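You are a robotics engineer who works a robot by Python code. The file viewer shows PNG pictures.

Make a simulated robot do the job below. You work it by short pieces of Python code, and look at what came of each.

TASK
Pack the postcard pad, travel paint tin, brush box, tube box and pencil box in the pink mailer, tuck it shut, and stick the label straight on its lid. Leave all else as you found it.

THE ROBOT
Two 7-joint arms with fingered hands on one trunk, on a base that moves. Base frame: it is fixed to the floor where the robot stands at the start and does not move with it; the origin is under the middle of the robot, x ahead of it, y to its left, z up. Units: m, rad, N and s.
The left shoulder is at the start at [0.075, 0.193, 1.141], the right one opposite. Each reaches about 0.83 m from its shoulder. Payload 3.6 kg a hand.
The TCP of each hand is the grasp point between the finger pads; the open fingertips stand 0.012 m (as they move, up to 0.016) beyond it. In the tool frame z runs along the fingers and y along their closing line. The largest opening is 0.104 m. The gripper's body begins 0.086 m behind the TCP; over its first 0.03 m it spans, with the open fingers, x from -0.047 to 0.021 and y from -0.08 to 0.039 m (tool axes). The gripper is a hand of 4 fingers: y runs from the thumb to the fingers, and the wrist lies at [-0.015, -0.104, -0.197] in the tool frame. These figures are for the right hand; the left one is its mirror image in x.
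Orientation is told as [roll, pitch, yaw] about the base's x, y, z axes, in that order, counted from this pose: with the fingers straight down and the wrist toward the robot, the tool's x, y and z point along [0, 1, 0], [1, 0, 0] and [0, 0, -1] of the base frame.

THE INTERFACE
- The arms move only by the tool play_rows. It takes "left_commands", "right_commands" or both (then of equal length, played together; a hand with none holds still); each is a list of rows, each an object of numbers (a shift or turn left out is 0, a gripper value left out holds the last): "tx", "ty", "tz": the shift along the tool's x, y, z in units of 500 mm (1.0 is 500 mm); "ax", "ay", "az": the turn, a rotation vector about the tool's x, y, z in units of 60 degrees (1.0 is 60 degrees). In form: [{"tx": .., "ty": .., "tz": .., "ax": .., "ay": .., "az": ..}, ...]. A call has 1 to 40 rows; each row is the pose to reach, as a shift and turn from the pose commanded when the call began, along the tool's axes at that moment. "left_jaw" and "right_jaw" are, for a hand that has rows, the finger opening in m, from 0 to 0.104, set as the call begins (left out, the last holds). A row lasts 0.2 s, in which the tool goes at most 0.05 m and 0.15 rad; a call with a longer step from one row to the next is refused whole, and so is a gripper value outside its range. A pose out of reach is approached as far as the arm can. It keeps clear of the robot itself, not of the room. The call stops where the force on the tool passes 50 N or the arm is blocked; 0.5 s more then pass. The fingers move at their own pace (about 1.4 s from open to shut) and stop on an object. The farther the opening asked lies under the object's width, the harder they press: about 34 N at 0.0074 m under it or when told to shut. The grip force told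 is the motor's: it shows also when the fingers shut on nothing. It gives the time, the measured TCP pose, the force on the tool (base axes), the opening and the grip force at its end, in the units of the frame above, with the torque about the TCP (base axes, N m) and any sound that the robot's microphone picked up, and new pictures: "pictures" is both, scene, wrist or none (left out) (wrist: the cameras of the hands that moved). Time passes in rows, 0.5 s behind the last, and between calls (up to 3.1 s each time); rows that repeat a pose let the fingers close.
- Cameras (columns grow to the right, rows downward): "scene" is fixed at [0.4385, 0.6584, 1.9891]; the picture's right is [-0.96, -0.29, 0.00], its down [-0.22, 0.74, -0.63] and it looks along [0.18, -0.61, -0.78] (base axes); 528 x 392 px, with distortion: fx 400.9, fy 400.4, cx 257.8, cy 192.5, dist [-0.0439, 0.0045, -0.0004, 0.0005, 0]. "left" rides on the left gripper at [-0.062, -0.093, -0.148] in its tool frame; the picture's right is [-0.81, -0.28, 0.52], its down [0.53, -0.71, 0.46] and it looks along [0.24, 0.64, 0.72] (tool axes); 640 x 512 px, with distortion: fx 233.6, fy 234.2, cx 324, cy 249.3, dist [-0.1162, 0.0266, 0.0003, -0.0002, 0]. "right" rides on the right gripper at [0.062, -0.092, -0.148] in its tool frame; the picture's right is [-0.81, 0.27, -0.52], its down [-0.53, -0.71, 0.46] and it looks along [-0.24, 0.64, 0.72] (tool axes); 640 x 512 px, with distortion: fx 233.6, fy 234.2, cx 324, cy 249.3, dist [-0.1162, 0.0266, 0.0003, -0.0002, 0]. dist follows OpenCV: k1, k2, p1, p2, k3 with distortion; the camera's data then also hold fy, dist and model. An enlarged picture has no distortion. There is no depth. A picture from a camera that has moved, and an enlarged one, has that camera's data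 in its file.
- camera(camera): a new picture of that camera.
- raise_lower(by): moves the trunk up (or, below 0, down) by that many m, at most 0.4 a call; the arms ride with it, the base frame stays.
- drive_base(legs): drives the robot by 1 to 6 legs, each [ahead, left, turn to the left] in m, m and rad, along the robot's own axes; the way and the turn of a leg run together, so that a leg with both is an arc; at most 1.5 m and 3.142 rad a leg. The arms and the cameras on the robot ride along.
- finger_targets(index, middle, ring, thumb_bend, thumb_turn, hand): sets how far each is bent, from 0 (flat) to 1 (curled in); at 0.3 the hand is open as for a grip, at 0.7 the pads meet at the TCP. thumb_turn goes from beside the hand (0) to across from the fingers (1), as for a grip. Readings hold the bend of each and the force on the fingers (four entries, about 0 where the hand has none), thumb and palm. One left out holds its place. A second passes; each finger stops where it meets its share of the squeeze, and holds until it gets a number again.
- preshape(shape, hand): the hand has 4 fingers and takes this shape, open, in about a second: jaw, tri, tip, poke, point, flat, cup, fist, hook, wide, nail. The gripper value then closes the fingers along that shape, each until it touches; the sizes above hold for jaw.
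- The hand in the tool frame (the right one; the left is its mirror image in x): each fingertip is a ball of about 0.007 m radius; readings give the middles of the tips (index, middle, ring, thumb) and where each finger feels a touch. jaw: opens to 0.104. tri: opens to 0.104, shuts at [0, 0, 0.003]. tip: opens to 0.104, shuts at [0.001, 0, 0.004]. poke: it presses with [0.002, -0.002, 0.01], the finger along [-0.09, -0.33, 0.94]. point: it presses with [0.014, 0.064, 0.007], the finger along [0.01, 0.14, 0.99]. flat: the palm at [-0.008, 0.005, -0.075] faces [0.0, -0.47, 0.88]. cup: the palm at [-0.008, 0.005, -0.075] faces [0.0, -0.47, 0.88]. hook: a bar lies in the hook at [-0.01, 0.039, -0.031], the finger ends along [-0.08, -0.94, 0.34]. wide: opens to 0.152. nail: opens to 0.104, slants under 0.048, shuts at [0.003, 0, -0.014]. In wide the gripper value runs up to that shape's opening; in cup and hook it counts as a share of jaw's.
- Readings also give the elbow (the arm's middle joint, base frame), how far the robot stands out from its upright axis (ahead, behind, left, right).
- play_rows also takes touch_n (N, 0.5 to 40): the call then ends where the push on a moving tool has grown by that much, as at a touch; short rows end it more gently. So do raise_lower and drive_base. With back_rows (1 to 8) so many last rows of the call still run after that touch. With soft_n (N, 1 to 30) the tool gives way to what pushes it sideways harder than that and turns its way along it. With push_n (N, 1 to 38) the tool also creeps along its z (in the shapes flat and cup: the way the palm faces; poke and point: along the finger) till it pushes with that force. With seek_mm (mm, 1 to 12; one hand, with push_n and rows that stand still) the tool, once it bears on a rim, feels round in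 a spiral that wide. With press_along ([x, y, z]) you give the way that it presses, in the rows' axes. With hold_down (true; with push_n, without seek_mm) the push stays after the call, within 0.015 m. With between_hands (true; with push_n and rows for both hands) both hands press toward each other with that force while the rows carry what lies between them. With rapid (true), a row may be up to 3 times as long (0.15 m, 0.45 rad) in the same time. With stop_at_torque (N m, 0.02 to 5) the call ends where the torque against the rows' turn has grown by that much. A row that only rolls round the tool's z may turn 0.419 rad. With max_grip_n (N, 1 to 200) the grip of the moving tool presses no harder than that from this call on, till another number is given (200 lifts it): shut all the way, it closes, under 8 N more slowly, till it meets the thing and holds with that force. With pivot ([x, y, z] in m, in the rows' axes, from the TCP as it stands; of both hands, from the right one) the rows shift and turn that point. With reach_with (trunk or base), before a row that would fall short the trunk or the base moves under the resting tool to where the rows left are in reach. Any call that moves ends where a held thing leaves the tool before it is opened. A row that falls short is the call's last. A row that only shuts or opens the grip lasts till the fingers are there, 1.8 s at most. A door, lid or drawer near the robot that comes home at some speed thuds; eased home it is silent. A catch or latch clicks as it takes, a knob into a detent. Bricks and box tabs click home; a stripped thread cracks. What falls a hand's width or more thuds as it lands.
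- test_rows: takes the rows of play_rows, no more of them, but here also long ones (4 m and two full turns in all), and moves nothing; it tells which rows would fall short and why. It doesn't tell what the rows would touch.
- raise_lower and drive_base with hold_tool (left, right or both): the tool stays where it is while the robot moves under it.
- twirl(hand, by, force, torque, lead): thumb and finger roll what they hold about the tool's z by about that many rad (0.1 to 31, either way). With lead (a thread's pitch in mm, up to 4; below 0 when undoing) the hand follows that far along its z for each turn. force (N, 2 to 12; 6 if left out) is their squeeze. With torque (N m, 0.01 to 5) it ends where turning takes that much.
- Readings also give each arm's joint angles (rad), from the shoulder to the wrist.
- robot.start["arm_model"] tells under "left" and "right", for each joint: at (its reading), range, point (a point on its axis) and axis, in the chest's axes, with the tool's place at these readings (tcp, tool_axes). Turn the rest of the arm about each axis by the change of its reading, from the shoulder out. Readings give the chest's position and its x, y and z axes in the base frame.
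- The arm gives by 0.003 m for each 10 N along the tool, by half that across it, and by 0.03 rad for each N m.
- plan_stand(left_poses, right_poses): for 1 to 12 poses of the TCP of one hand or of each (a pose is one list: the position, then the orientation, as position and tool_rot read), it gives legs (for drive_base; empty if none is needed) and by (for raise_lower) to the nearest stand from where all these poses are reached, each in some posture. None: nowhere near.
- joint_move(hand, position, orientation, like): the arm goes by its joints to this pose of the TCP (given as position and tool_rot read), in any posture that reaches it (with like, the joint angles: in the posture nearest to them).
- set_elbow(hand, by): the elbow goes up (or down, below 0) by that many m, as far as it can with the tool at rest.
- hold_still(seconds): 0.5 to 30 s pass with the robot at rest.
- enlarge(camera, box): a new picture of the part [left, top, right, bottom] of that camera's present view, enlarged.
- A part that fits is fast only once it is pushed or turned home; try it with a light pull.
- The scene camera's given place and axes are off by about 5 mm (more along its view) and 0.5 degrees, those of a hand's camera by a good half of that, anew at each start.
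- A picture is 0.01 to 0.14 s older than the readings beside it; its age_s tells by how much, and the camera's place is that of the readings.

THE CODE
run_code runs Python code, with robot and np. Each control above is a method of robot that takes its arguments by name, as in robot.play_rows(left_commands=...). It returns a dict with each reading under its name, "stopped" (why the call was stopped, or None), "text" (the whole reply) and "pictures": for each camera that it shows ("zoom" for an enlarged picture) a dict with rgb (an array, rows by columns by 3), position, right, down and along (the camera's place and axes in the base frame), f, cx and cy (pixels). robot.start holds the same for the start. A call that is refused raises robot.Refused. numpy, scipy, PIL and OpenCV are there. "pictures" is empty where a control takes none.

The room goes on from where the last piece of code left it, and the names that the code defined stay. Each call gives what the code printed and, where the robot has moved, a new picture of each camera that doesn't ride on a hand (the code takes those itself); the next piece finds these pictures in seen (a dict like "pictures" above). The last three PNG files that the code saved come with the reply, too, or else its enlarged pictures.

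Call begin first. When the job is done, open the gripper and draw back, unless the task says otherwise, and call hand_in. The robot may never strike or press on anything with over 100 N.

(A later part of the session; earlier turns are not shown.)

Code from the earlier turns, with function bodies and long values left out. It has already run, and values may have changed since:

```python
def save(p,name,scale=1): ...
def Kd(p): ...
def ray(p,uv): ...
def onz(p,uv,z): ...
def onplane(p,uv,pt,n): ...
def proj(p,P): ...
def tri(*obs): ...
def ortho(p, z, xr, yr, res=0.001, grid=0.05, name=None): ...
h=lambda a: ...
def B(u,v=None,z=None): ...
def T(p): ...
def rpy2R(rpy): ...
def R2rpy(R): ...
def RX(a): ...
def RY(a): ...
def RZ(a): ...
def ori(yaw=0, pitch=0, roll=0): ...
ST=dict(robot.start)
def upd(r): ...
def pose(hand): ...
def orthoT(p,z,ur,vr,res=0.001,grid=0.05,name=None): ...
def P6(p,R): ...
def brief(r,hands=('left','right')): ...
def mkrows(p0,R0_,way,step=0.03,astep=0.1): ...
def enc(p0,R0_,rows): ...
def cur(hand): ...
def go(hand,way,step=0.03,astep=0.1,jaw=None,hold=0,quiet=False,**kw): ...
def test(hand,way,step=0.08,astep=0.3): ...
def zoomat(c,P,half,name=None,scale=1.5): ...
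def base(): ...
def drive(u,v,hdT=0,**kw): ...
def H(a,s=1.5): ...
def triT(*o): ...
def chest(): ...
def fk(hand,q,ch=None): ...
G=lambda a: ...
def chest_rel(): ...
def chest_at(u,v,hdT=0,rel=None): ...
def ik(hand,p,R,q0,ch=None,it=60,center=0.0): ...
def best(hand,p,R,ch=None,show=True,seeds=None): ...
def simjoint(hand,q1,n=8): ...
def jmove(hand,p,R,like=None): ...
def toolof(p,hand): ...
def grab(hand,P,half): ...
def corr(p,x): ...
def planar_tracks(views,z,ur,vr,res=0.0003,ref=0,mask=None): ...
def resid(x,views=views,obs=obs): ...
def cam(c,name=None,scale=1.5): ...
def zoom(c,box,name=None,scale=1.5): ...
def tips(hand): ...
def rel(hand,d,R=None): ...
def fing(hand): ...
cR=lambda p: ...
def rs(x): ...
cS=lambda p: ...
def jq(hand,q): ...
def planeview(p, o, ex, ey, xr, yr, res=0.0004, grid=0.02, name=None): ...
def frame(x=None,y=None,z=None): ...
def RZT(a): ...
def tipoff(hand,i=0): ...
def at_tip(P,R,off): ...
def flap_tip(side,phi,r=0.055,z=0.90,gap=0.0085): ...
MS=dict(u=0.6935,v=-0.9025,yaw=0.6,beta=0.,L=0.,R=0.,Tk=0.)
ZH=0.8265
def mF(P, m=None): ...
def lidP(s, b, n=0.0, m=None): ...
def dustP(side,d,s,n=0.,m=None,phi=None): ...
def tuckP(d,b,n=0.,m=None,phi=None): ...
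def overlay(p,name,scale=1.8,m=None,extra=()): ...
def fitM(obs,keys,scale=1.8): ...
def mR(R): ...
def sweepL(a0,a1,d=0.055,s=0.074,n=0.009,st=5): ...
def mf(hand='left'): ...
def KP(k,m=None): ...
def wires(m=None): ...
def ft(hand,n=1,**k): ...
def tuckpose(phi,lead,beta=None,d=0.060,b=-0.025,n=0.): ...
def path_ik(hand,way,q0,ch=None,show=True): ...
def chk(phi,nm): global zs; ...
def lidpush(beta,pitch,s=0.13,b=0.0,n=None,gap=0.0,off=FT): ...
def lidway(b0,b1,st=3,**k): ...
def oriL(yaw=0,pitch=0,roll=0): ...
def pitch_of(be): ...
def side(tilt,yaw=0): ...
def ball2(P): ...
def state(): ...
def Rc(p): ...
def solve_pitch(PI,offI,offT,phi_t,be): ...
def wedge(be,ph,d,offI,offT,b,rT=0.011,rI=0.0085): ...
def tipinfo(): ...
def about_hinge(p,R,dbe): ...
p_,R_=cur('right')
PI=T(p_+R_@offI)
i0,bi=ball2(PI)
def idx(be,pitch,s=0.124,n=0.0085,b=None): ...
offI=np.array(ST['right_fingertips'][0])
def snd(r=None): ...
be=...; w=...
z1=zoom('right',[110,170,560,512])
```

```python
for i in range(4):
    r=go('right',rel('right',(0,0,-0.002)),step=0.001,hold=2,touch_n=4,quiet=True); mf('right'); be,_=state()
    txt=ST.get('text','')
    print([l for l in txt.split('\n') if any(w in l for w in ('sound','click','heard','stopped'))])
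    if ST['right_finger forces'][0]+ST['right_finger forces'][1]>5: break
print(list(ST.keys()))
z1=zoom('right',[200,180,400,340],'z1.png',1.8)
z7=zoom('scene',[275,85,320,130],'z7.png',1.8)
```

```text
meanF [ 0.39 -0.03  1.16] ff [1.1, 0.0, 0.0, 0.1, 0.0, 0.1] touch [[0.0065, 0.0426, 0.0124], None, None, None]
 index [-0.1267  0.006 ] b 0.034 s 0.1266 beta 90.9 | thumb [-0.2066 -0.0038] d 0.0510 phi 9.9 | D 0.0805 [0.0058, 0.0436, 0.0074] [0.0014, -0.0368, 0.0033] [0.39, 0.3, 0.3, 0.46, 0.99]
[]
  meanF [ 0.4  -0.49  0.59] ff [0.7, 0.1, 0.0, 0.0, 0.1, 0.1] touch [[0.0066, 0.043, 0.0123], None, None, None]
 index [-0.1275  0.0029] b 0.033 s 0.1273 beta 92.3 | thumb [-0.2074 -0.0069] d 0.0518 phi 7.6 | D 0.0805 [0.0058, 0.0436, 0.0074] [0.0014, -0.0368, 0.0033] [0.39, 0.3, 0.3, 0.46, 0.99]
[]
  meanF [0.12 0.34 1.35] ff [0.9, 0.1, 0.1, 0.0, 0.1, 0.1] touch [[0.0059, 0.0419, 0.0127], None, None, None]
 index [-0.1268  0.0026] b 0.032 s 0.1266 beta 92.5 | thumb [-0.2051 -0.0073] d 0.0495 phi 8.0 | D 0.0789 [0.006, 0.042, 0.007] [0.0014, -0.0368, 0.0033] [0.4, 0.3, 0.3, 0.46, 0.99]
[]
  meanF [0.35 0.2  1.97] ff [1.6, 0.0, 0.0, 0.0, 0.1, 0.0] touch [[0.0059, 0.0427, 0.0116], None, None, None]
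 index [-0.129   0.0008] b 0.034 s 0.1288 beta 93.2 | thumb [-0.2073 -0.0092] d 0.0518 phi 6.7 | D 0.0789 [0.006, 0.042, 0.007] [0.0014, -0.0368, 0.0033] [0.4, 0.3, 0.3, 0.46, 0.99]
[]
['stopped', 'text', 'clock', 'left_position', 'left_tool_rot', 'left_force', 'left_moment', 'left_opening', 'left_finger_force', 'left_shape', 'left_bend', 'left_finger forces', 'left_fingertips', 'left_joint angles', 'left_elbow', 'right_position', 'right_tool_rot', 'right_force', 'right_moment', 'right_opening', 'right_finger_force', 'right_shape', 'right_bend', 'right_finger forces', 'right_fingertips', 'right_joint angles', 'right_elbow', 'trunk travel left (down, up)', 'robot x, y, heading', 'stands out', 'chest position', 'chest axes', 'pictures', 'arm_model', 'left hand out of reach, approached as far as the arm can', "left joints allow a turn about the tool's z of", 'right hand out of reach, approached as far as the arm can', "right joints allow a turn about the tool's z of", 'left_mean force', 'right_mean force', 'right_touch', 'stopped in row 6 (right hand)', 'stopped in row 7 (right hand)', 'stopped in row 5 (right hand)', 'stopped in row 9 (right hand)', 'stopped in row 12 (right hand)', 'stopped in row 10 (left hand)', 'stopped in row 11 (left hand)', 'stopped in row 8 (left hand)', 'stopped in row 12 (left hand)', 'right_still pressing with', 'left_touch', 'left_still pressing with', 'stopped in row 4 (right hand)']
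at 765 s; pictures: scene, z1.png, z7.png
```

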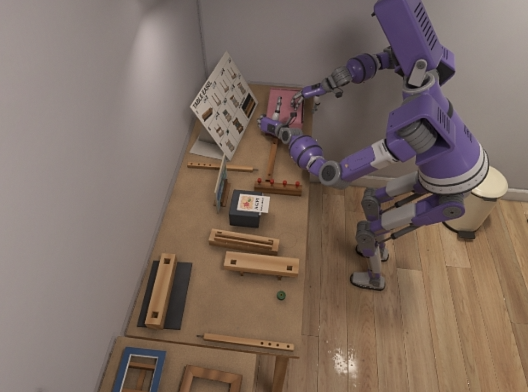

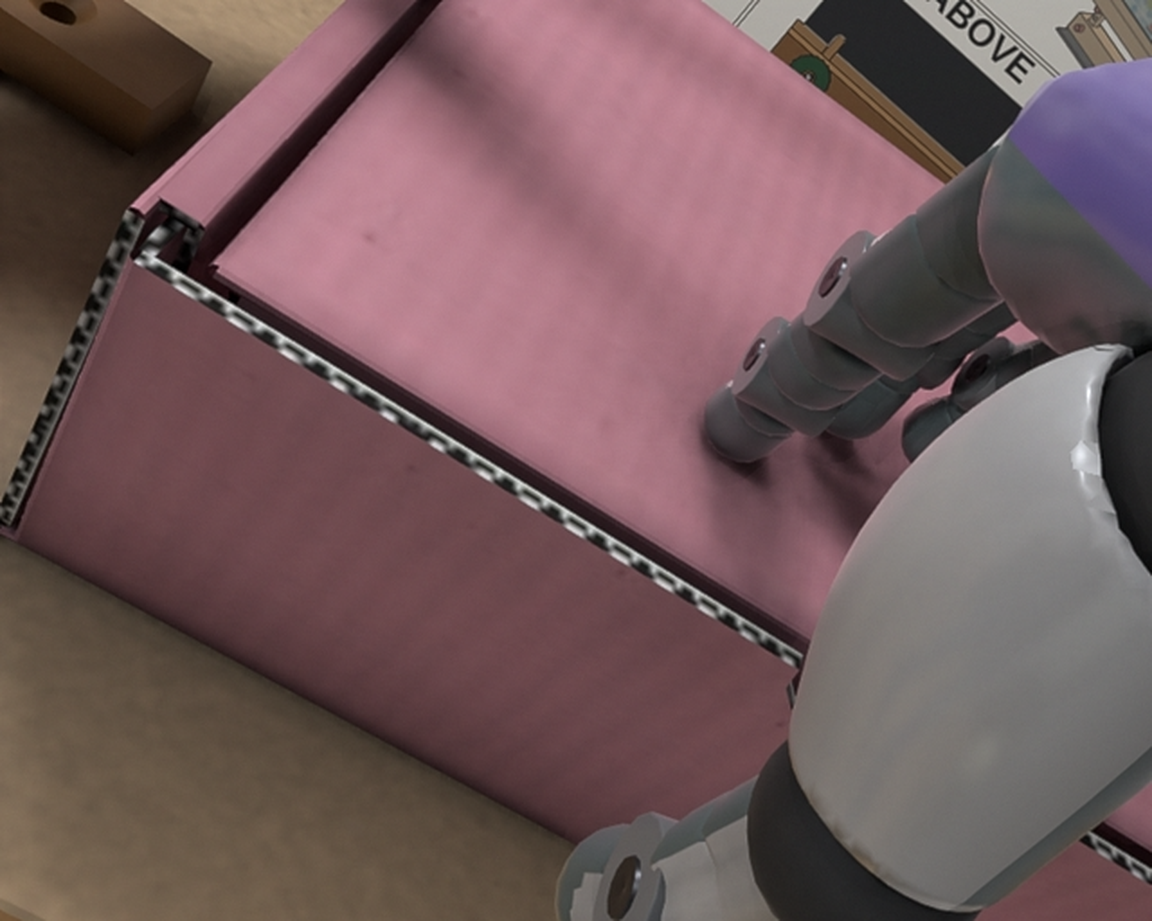

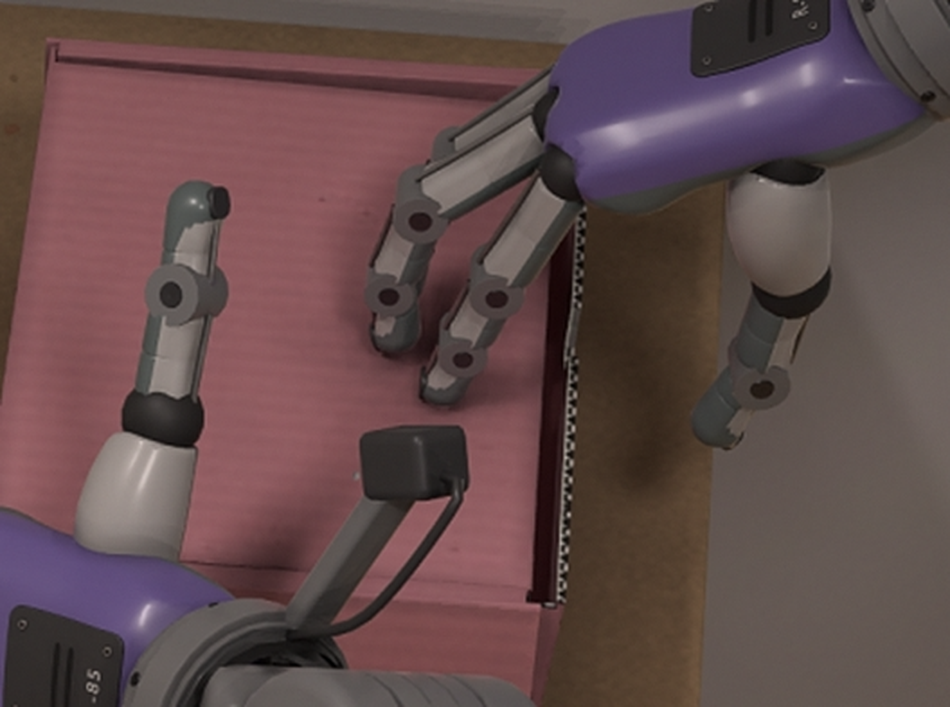

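```python
for i in range(3):
    go('right',rel('right',(0,0,0.005)),step=0.002,hold=2,quiet=True); mf('right'); state()
go('right',rel('right',(0,0,0.015)),step=0.003,hold=5,quiet=True); mf('right'); state()
MS.update({'beta':90,'Tk':90})
z1=zoom('right',[110,170,560,512]); overlay(z1,'z1.png',m=MS)
z7=zoom('scene',[275,85,320,130],'z7.png',1.8)
```

```text
meanF [0.28 0.33 0.14] ff [0.0, 0.0, 0.0, 0.0, 0.0, 0.0] touch [[0.0059, 0.0427, 0.0116], None, None, None]
 index [-0.127   0.0052] b 0.033 s 0.1269 beta 91.2 | thumb [-0.2063 -0.0042] d 0.0506 phi 9.2 | D 0.0798 [0.006, 0.0429, 0.0074] [0.0014, -0.0368, 0.0033] [0.4, 0.3, 0.3, 0.46, 0.99]
  meanF [ 0.12  0.28 -0.08] ff [0.0, 0.1, 0.0, 0.0, 0.0, 0.0] touch [[0.0059, 0.0427, 0.0116], None, None, None]
 index [-0.1272  0.0099] b 0.034 s 0.1274 beta 89.1 | thumb [-0.2065  0.0005] d 0.0508 phi 12.4 | D 0.0798 [0.006, 0.0429, 0.0074] [0.0014, -0.0368, 0.0033] [0.4, 0.3, 0.3, 0.46, 0.99]
  meanF [-0.12 -0.02 -0.21] ff [0.0, 0.0, 0.1, 0.0, 0.1, 0.0] touch [[0.0059, 0.0427, 0.0116], None, None, None]
 index [-0.1267  0.015 ] b 0.035 s 0.1274 beta 86.8 | thumb [-0.206   0.0056] d 0.0506 phi 16.0 | D 0.0798 [0.006, 0.0429, 0.0074] [0.0014, -0.0368, 0.0033] [0.4, 0.3, 0.3, 0.46, 0.99]
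  meanF [-0.14 -0.02  0.39] ff [0.0, 0.1, 0.1, 0.0, 0.0, 0.1] touch [[0.0059, 0.0427, 0.0116], None, None, None]
 index [-0.1277  0.0295] b 0.033 s 0.1308 beta 80.5 | thumb [-0.2069  0.0201] d 0.0537 phi 24.4 | D 0.0798 [0.006, 0.0429, 0.0074] [0.0014, -0.0368, 0.0033] [0.4, 0.3, 0.3, 0.46, 0.99]
at 770 s; pictures: scene, z1.png, z7.png
```

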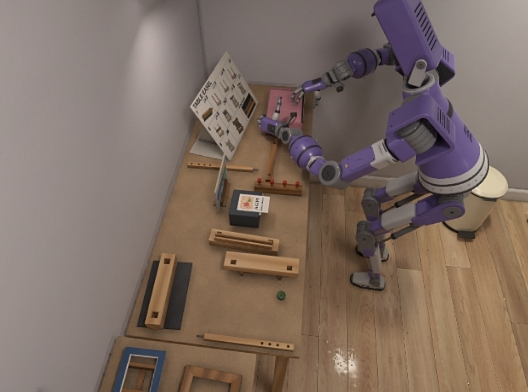

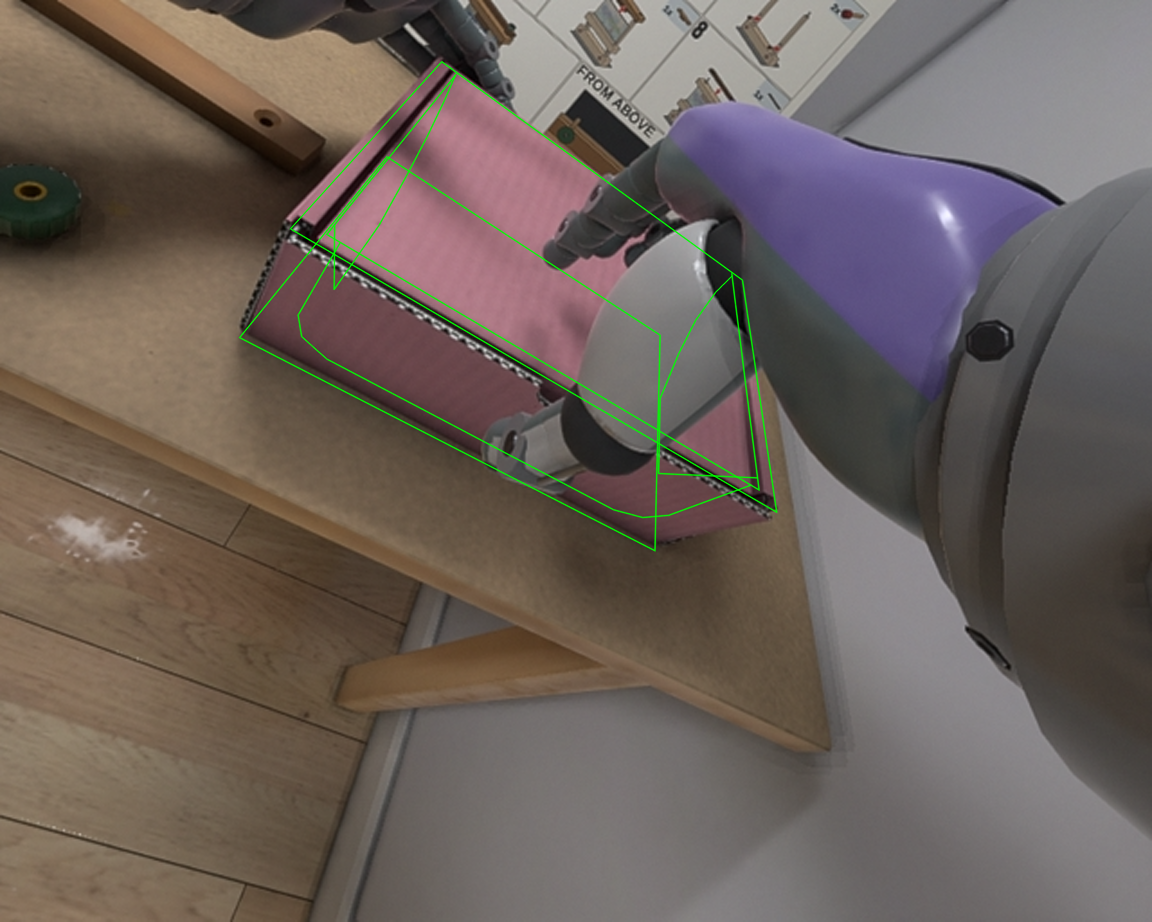

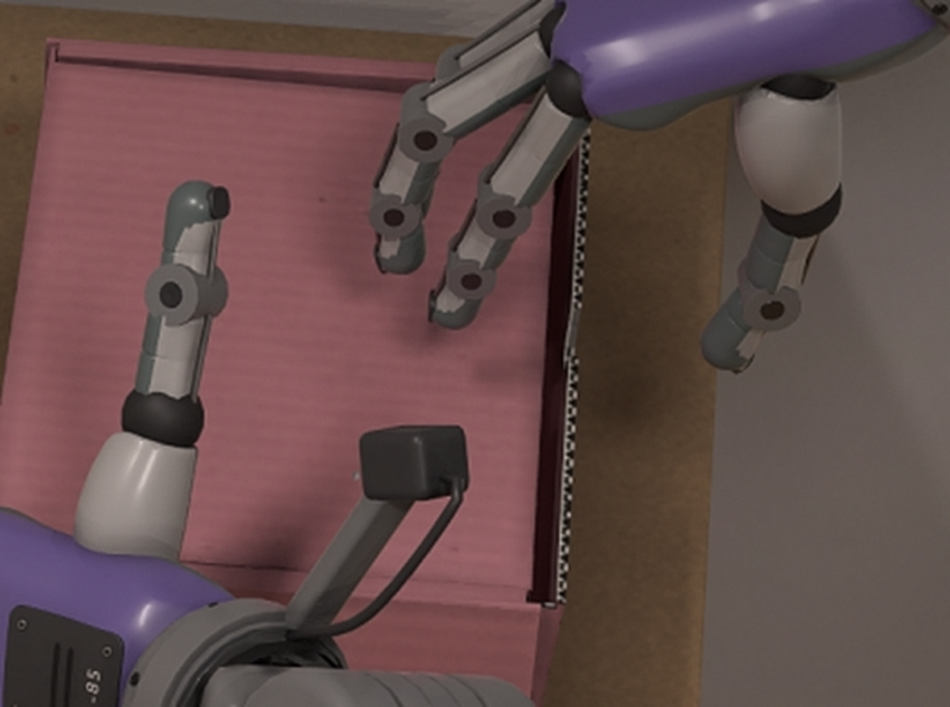

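```python
offT=np.array(ST['right_fingertips'][3])
def thp(a,z,b=0.07,pitch=-30): return at_tip(mF([a,b,ZH+z]),oriL(MS['yaw'],pitch),offT)
go('right',[thp(-0.195,0.0,pitch=-22),thp(-0.185,-0.016)],step=0.008,astep=0.06,touch_n=3,quiet=True); state()
z6=zoom('scene',[295,105,315,128],'z6.png',1.2)
for a in (-0.176,-0.173,-0.171,-0.169,-0.167,-0.165):
    go('right',[thp(a,-0.016)],step=0.001,hold=2,touch_n=5,quiet=True); print(a,np.round(ball2(tips('right')[3])[0],4),ST['right_finger forces'],ST['left_finger forces'],np.round(tips('left')[0],4))
    if ST['right_finger forces'][4]>4: break
z7=zoom('scene',[295,105,315,128],'z7.png',1.2)
z1=zoom('right',[110,170,560,512],'z1.png',1.8)
```

```text
index [-0.1145  0.0204] b 0.075 s 0.1161 beta 83.9 | thumb [-0.1857 -0.0157] d 0.0444 phi 62.5 | D 0.0798 [0.006, 0.0429, 0.0074] [0.0014, -0.0368, 0.0033] [0.4, 0.3, 0.3, 0.46, 0.99]
-0.176 [-0.1773 -0.0164] [0.0, 0.0, 0.1, 0.0, 0.0, 0.1] [0.3, 0.1, 0.1, 0.1, 0.1, 0.0] [ 0.6989 -0.8296  0.8156]
-0.173 [-0.1734 -0.0154] [0.1, 0.1, 0.0, 0.1, 0.0, 0.1] [0.3, 0.0, 0.1, 0.1, 0.0, 0.1] [ 0.6989 -0.8296  0.8156]
-0.171 [-0.1718 -0.0158] [0.1, 0.0, 0.1, 0.0, 0.2, 0.0] [0.2, 0.0, 0.1, 0.1, 0.0, 0.0] [ 0.6989 -0.8296  0.8156]
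-0.169 [-0.1727 -0.015 ] [0.1, 0.0, 0.0, 0.0, 0.4, 0.1] [0.2, 0.1, 0.1, 0.0, 0.0, 0.0] [ 0.6989 -0.8296  0.8156]
-0.167 [-0.1716 -0.0164] [0.1, 0.0, 0.1, 0.1, 2.0, 0.0] [0.4, 0.2, 0.0, 0.0, 0.1, 0.0] [ 0.6989 -0.8296  0.8157]
-0.165 [-0.1698 -0.0161] [0.1, 0.2, 0.0, 0.0, 2.7, 0.0] [0.6, 0.5, 0.3, 0.0, 0.0, 0.0] [ 0.6996 -0.8294  0.8151]
at 781 s; pictures: scene, z6.png, z7.png, z1.png
```

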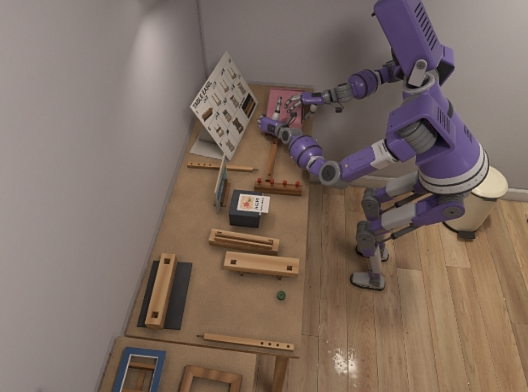

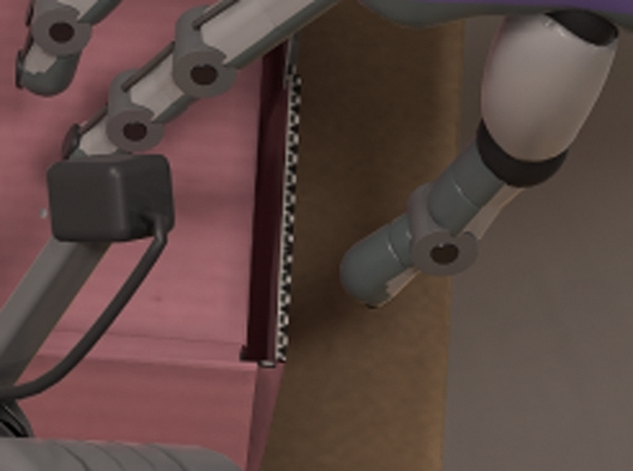

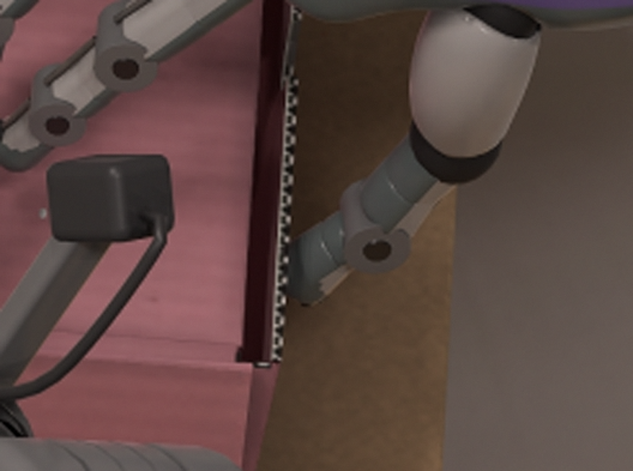

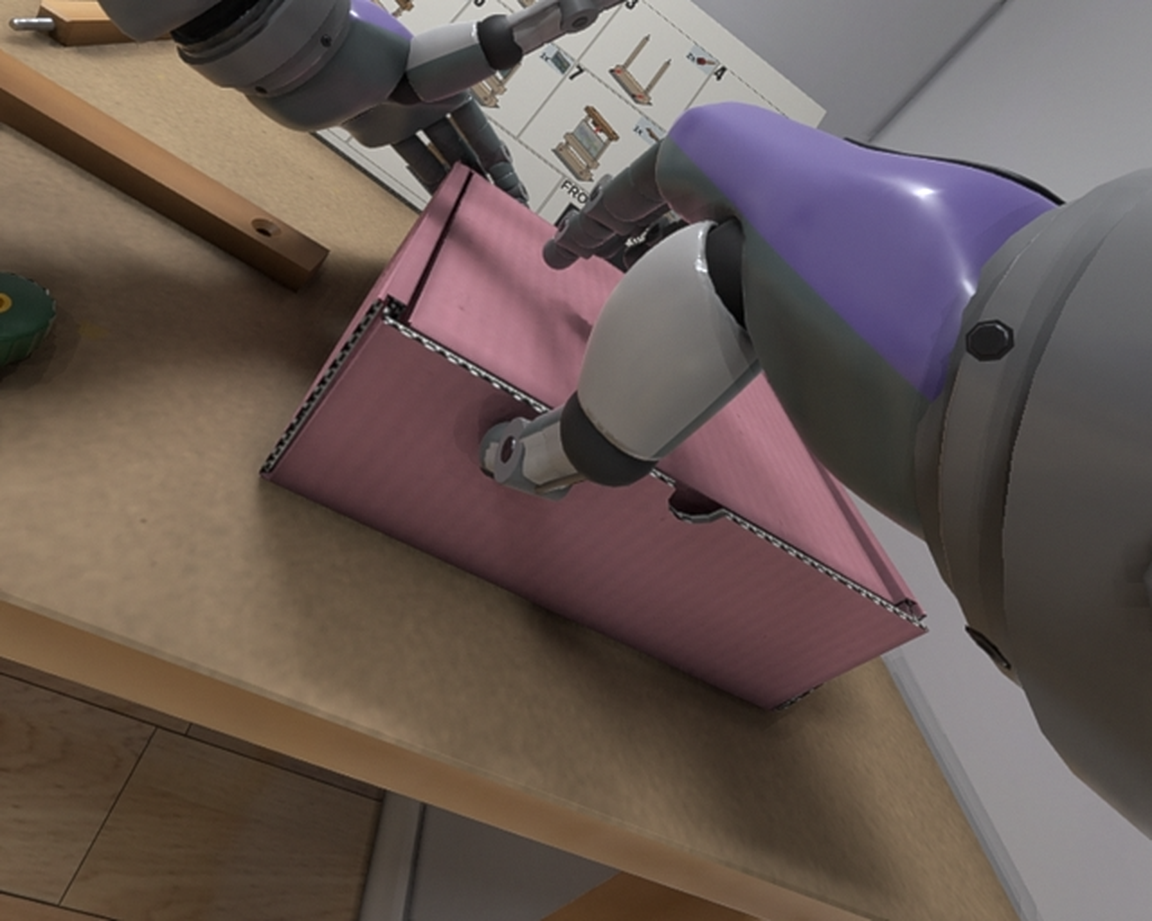

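```python
ims=[]
for a in (-0.163,-0.161,-0.159,-0.157,-0.155,-0.153):
    go('right',[thp(a,-0.016)],step=0.001,hold=2,touch_n=5,quiet=True); 
    th=ball2(tips('right')[3])[0]; li=ball2(tips('left')[1])[0]
    print(a,np.round(th,4),'span %.4f'%(li[0]-th[0]),ST['right_finger forces'],ST['left_finger forces'],ST['right_mean force'])
    z=zoom('scene',[298,116,310,127]); ims.append(z['rgb'][::2,::2])
    if ST['right_finger forces'][4]>8: break
from PIL import Image
while len(ims)<6: ims.append(ims[-1]*0)
Image.fromarray(np.vstack([np.hstack(ims[:3]),np.hstack(ims[3:])])).resize((1188,588)).save('z7.png')
z1=zoom('right',[110,170,560,512],'z1.png',1.8)
```

```text
-0.163 [-0.1675 -0.0173] span 0.1778 [0.0, 0.0, 0.1, 0.0, 3.5, 0.0] [0.8, 0.7, 0.4, 0.0, 0.0, 0.0] [-3.78, -0.37, 0.93]
-0.161 [-0.1659 -0.0168] span 0.1763 [0.0, 0.0, 0.0, 0.0, 4.4, 0.0] [1.1, 1.2, 0.8, 0.0, 0.1, 0.1] [-4.72, -0.89, 2.41]
-0.159 [-0.1647 -0.0167] span 0.1752 [0.1, 0.0, 0.0, 0.0, 4.5, 0.1] [1.1, 1.1, 0.6, 0.0, 0.1, 0.0] [-4.76, -0.87, 1.18]
-0.157 [-0.1623 -0.0168] span 0.1743 [0.1, 0.1, 0.1, 0.1, 4.9, 0.0] [1.2, 1.3, 0.8, 0.0, 0.0, 0.0] [-4.8, -1.14, 1.99]
-0.155 [-0.1613 -0.017 ] span 0.1721 [0.1, 0.1, 0.1, 0.0, 5.9, 0.0] [1.5, 1.5, 1.0, 0.0, 0.1, 0.1] [-5.59, -1.0, 0.99]
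-0.153 [-0.16   -0.0172] span 0.1711 [0.0, 0.0, 0.0, 0.1, 5.9, 0.0] [1.5, 1.8, 1.3, 0.0, 0.0, 0.1] [-6.8, -1.28, 1.2]
at 787 s; pictures: scene, z7.png, z1.png
```

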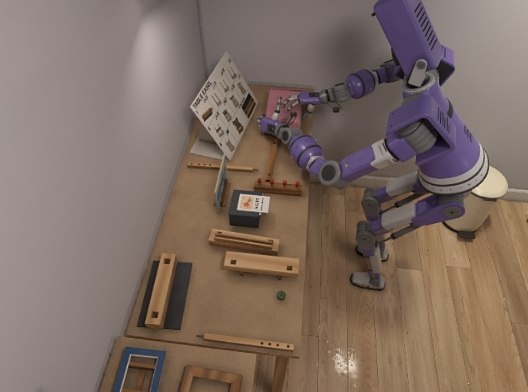

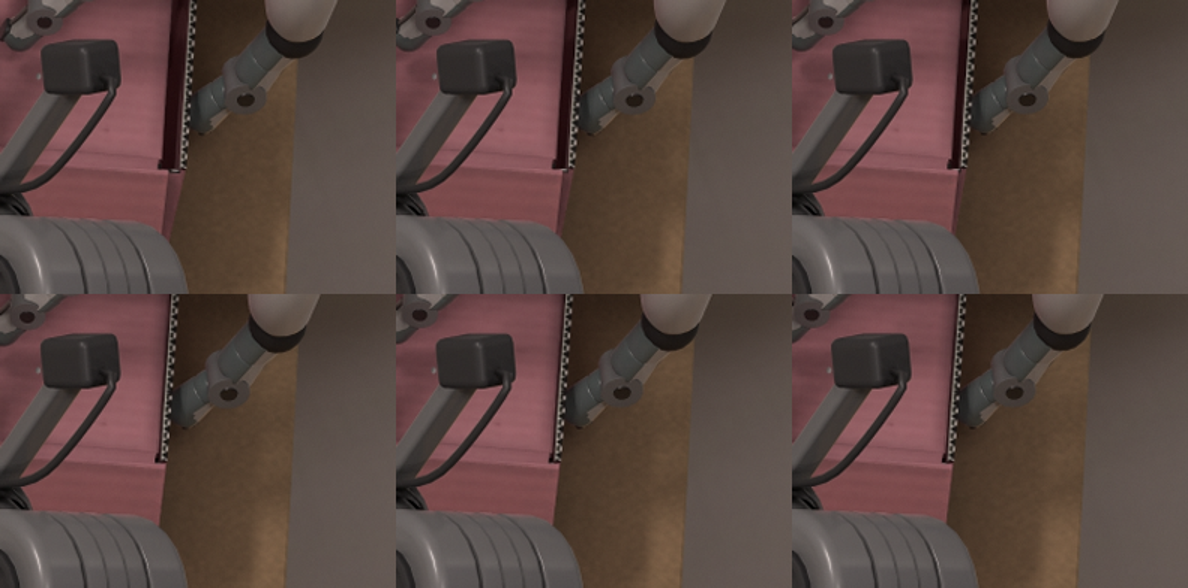

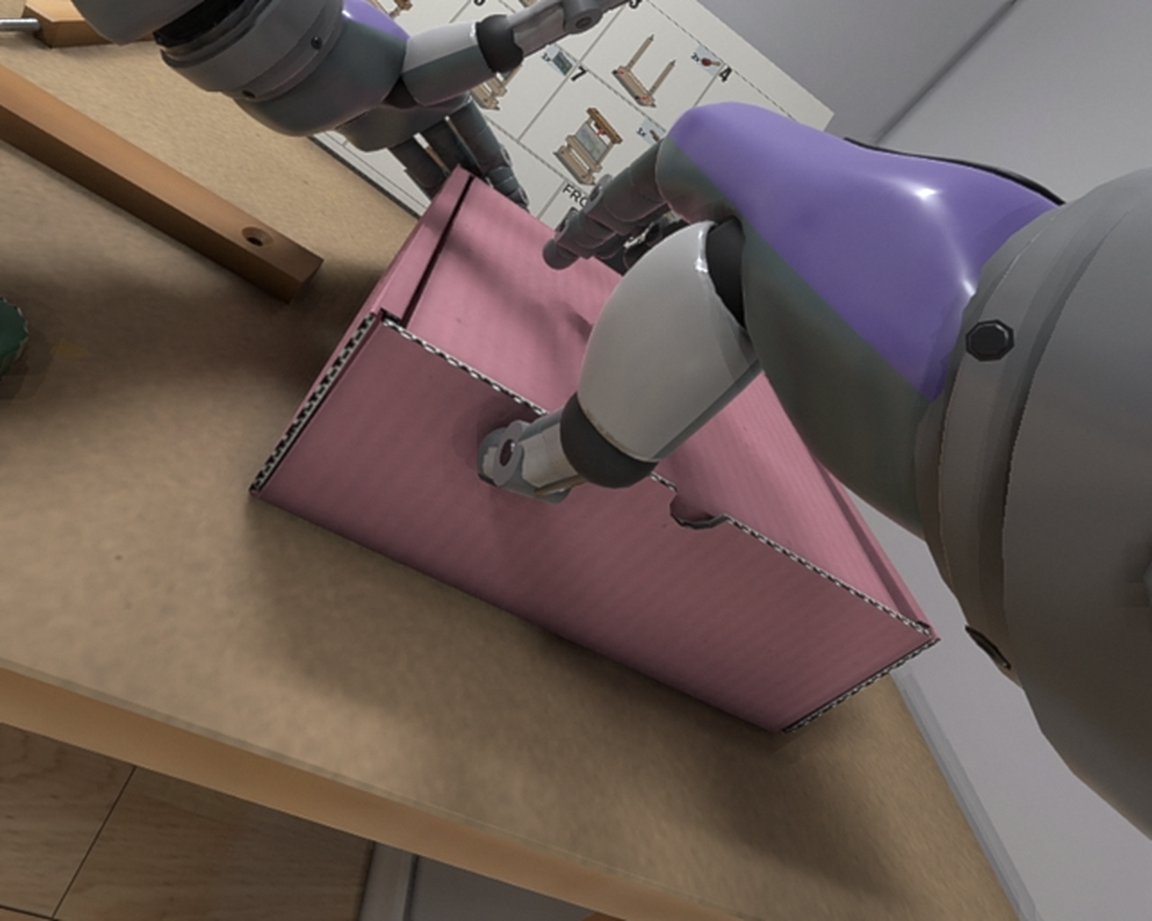

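```python
go('right',[thp(-0.17,-0.016),thp(-0.185,-0.014)],step=0.002,hold=2,quiet=True)
z7=zoom('scene',[295,105,315,128],'z7.png',1.2)
z1=zoom('right',[110,170,560,512],'z1.png',1.8)
go('right',[thp(-0.19,0.05,b=0.02,pitch=-15),(B(0.56,-0.93,0.95),oriL(0,0))],step=0.02,astep=0.08)
pr=cam('right','r.png',1.8); overlay(pr,'r.png',m=MS)
```

```text
t=793.1 stopped=None
 right T=[ 0.5595 -0.9296  0.9492] rpyT=[-0.1  0.2  0.3] F_T=[-0.   0.3 -0.2] M=[ 0.    0.   -0.01] open=0.0637 grip=0.0 elbowT=[ 0.212 -1.071  1.063] q=[ 1.45  1.07 -0.77  1.97  1.04 -1.34  0.56]
 extra: {'left_touch': [[-0.0056, 0.0219, 0.0048], [0.0111, 0.0202, 0.0038], None, None], "right joints allow a turn about the tool's z of": [2.618, -3.142]}
at 793 s; pictures: scene, z7.png, z1.png, r.png
```

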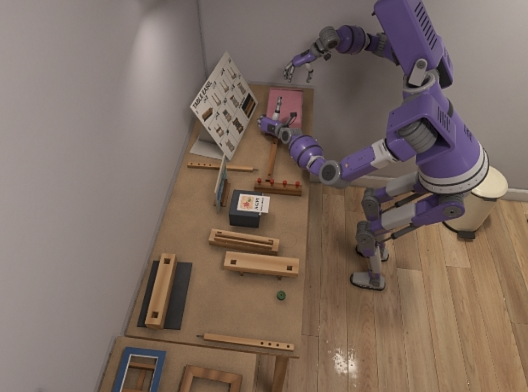

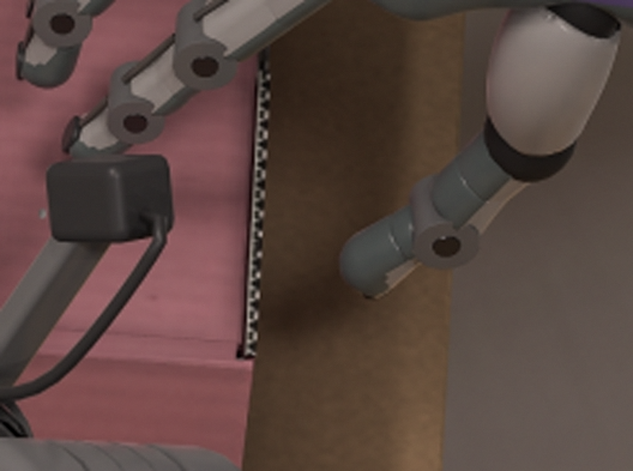

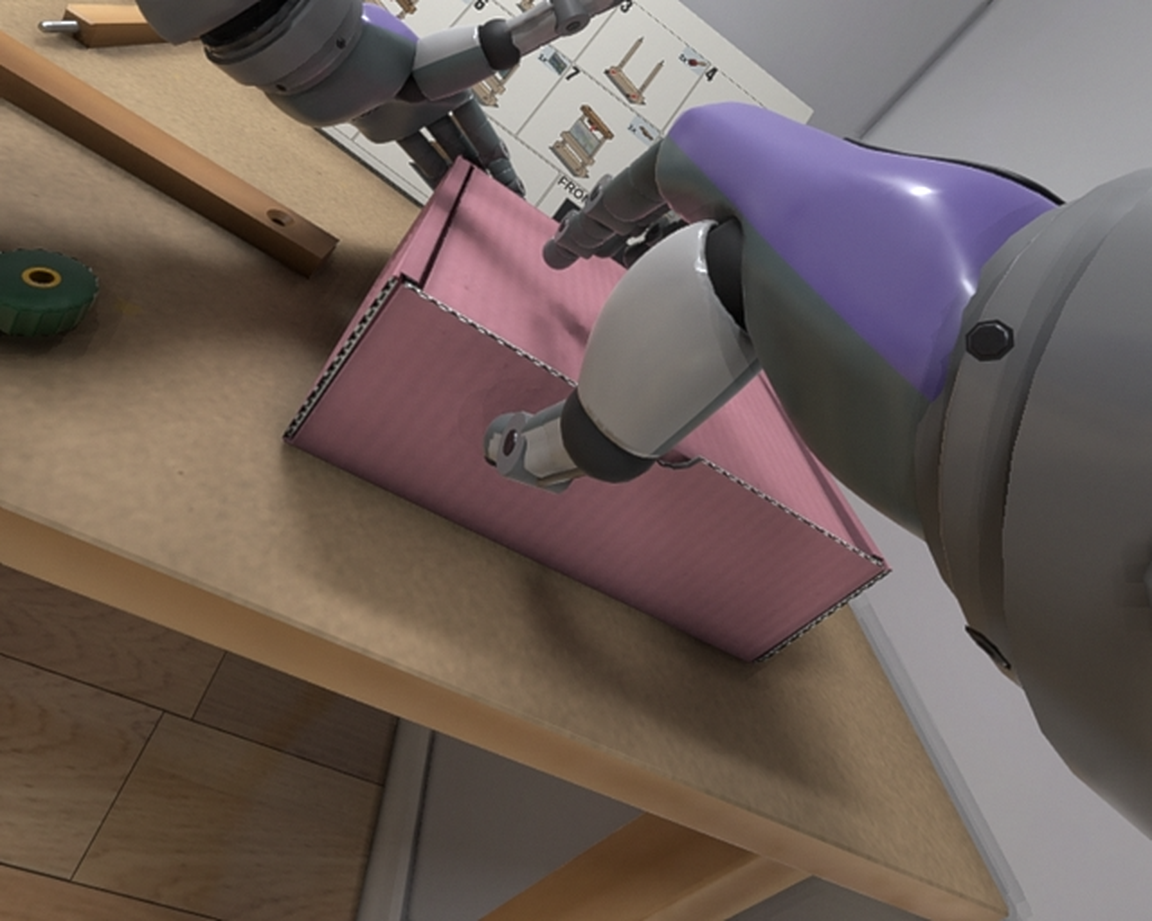

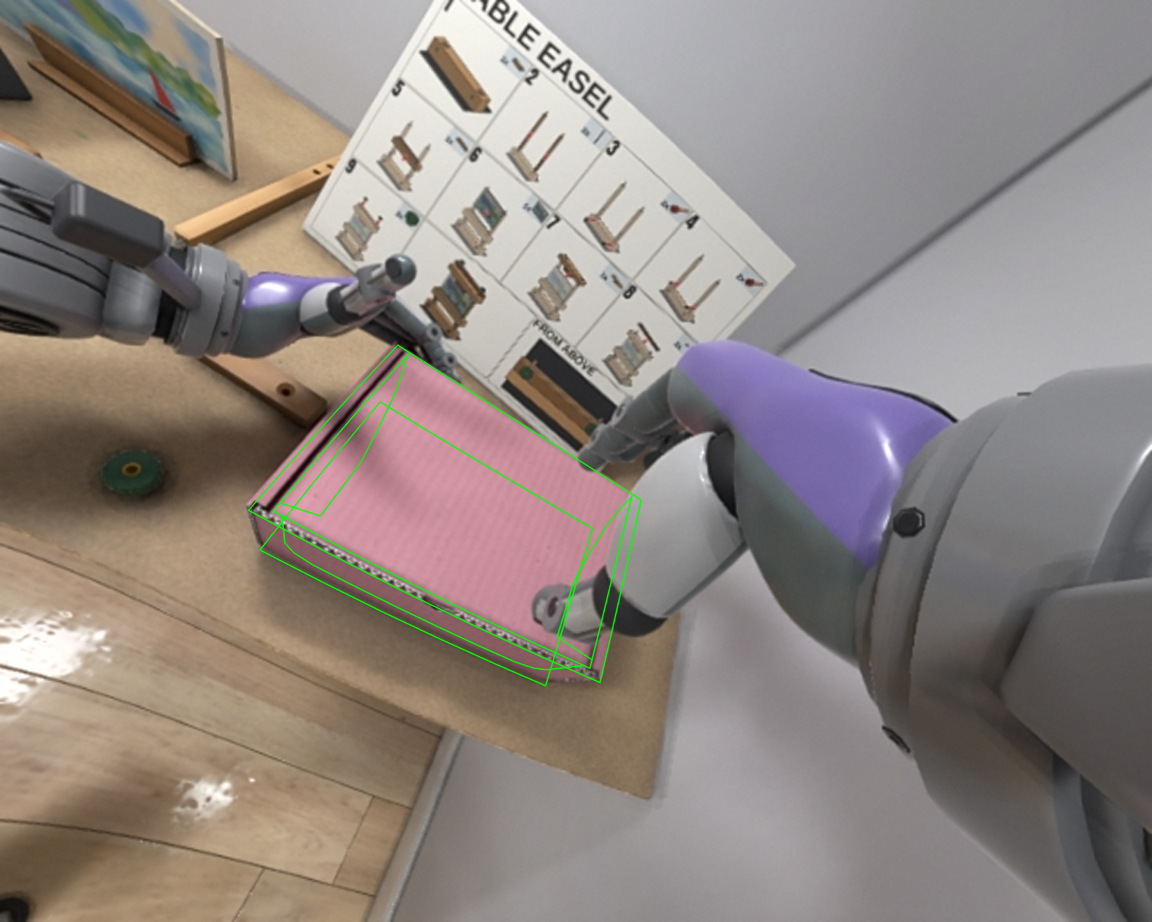

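```python
p_,R_=cur('left'); P=T(p_); print(P)
go('left',[(B(P[0]+0.016,P[1],P[2]),R_)],step=0.005,quiet=True)
go('left',[(B(P[0]+0.016,-0.755,0.825),R_),(B(0.685,-0.70,0.86),R_),(B(0.62,-0.68,0.93),R_)],step=0.02,touch_n=4)
r=robot.preshape(shape='jaw',hand='left'); upd(r); print(ST['left_bend'],ST['left_fingertips'])
z7=zoom('scene',[260,80,315,142],'z7.png',1.8)
z1=zoomat('right',B(0.615,-0.90,0.825),125); orthoT(z1,0.8245,(0.50,0.73),(-1.05,-0.75),res=0.0003,grid=0.02,name='o.png')
z8=zoom('scene',[222,182,282,232],'z8.png',1.8)
```

```text
[ 0.6697 -0.8239  0.8091]
t=804.0 stopped=None
 left T=[ 0.6188 -0.6794  0.9316] rpyT=[-65.1  -0.4   0.1] F_T=[0.3 0.2 0.3] M=[ 0.03 -0.05  0.02] open=0.1346 grip=0.1 elbowT=[ 0.377 -0.24   0.974] q=[ 1.22  0.76 -0.97  1.99  0.48 -0.57  1.84]
 extra: {"left joints allow a turn about the tool's z of": [6.283, -2.269]}
[0.31, 0.3, 0.3, 0.3, 0.95] [[-0.0062, 0.0568, 0.0028], [0.0109, 0.059, 0.0039], [0.0272, 0.0597, 0.0002], [-0.0058, -0.0604, 0.0017]]
at 805 s; pictures: scene, z7.png, o.png, z8.png
```

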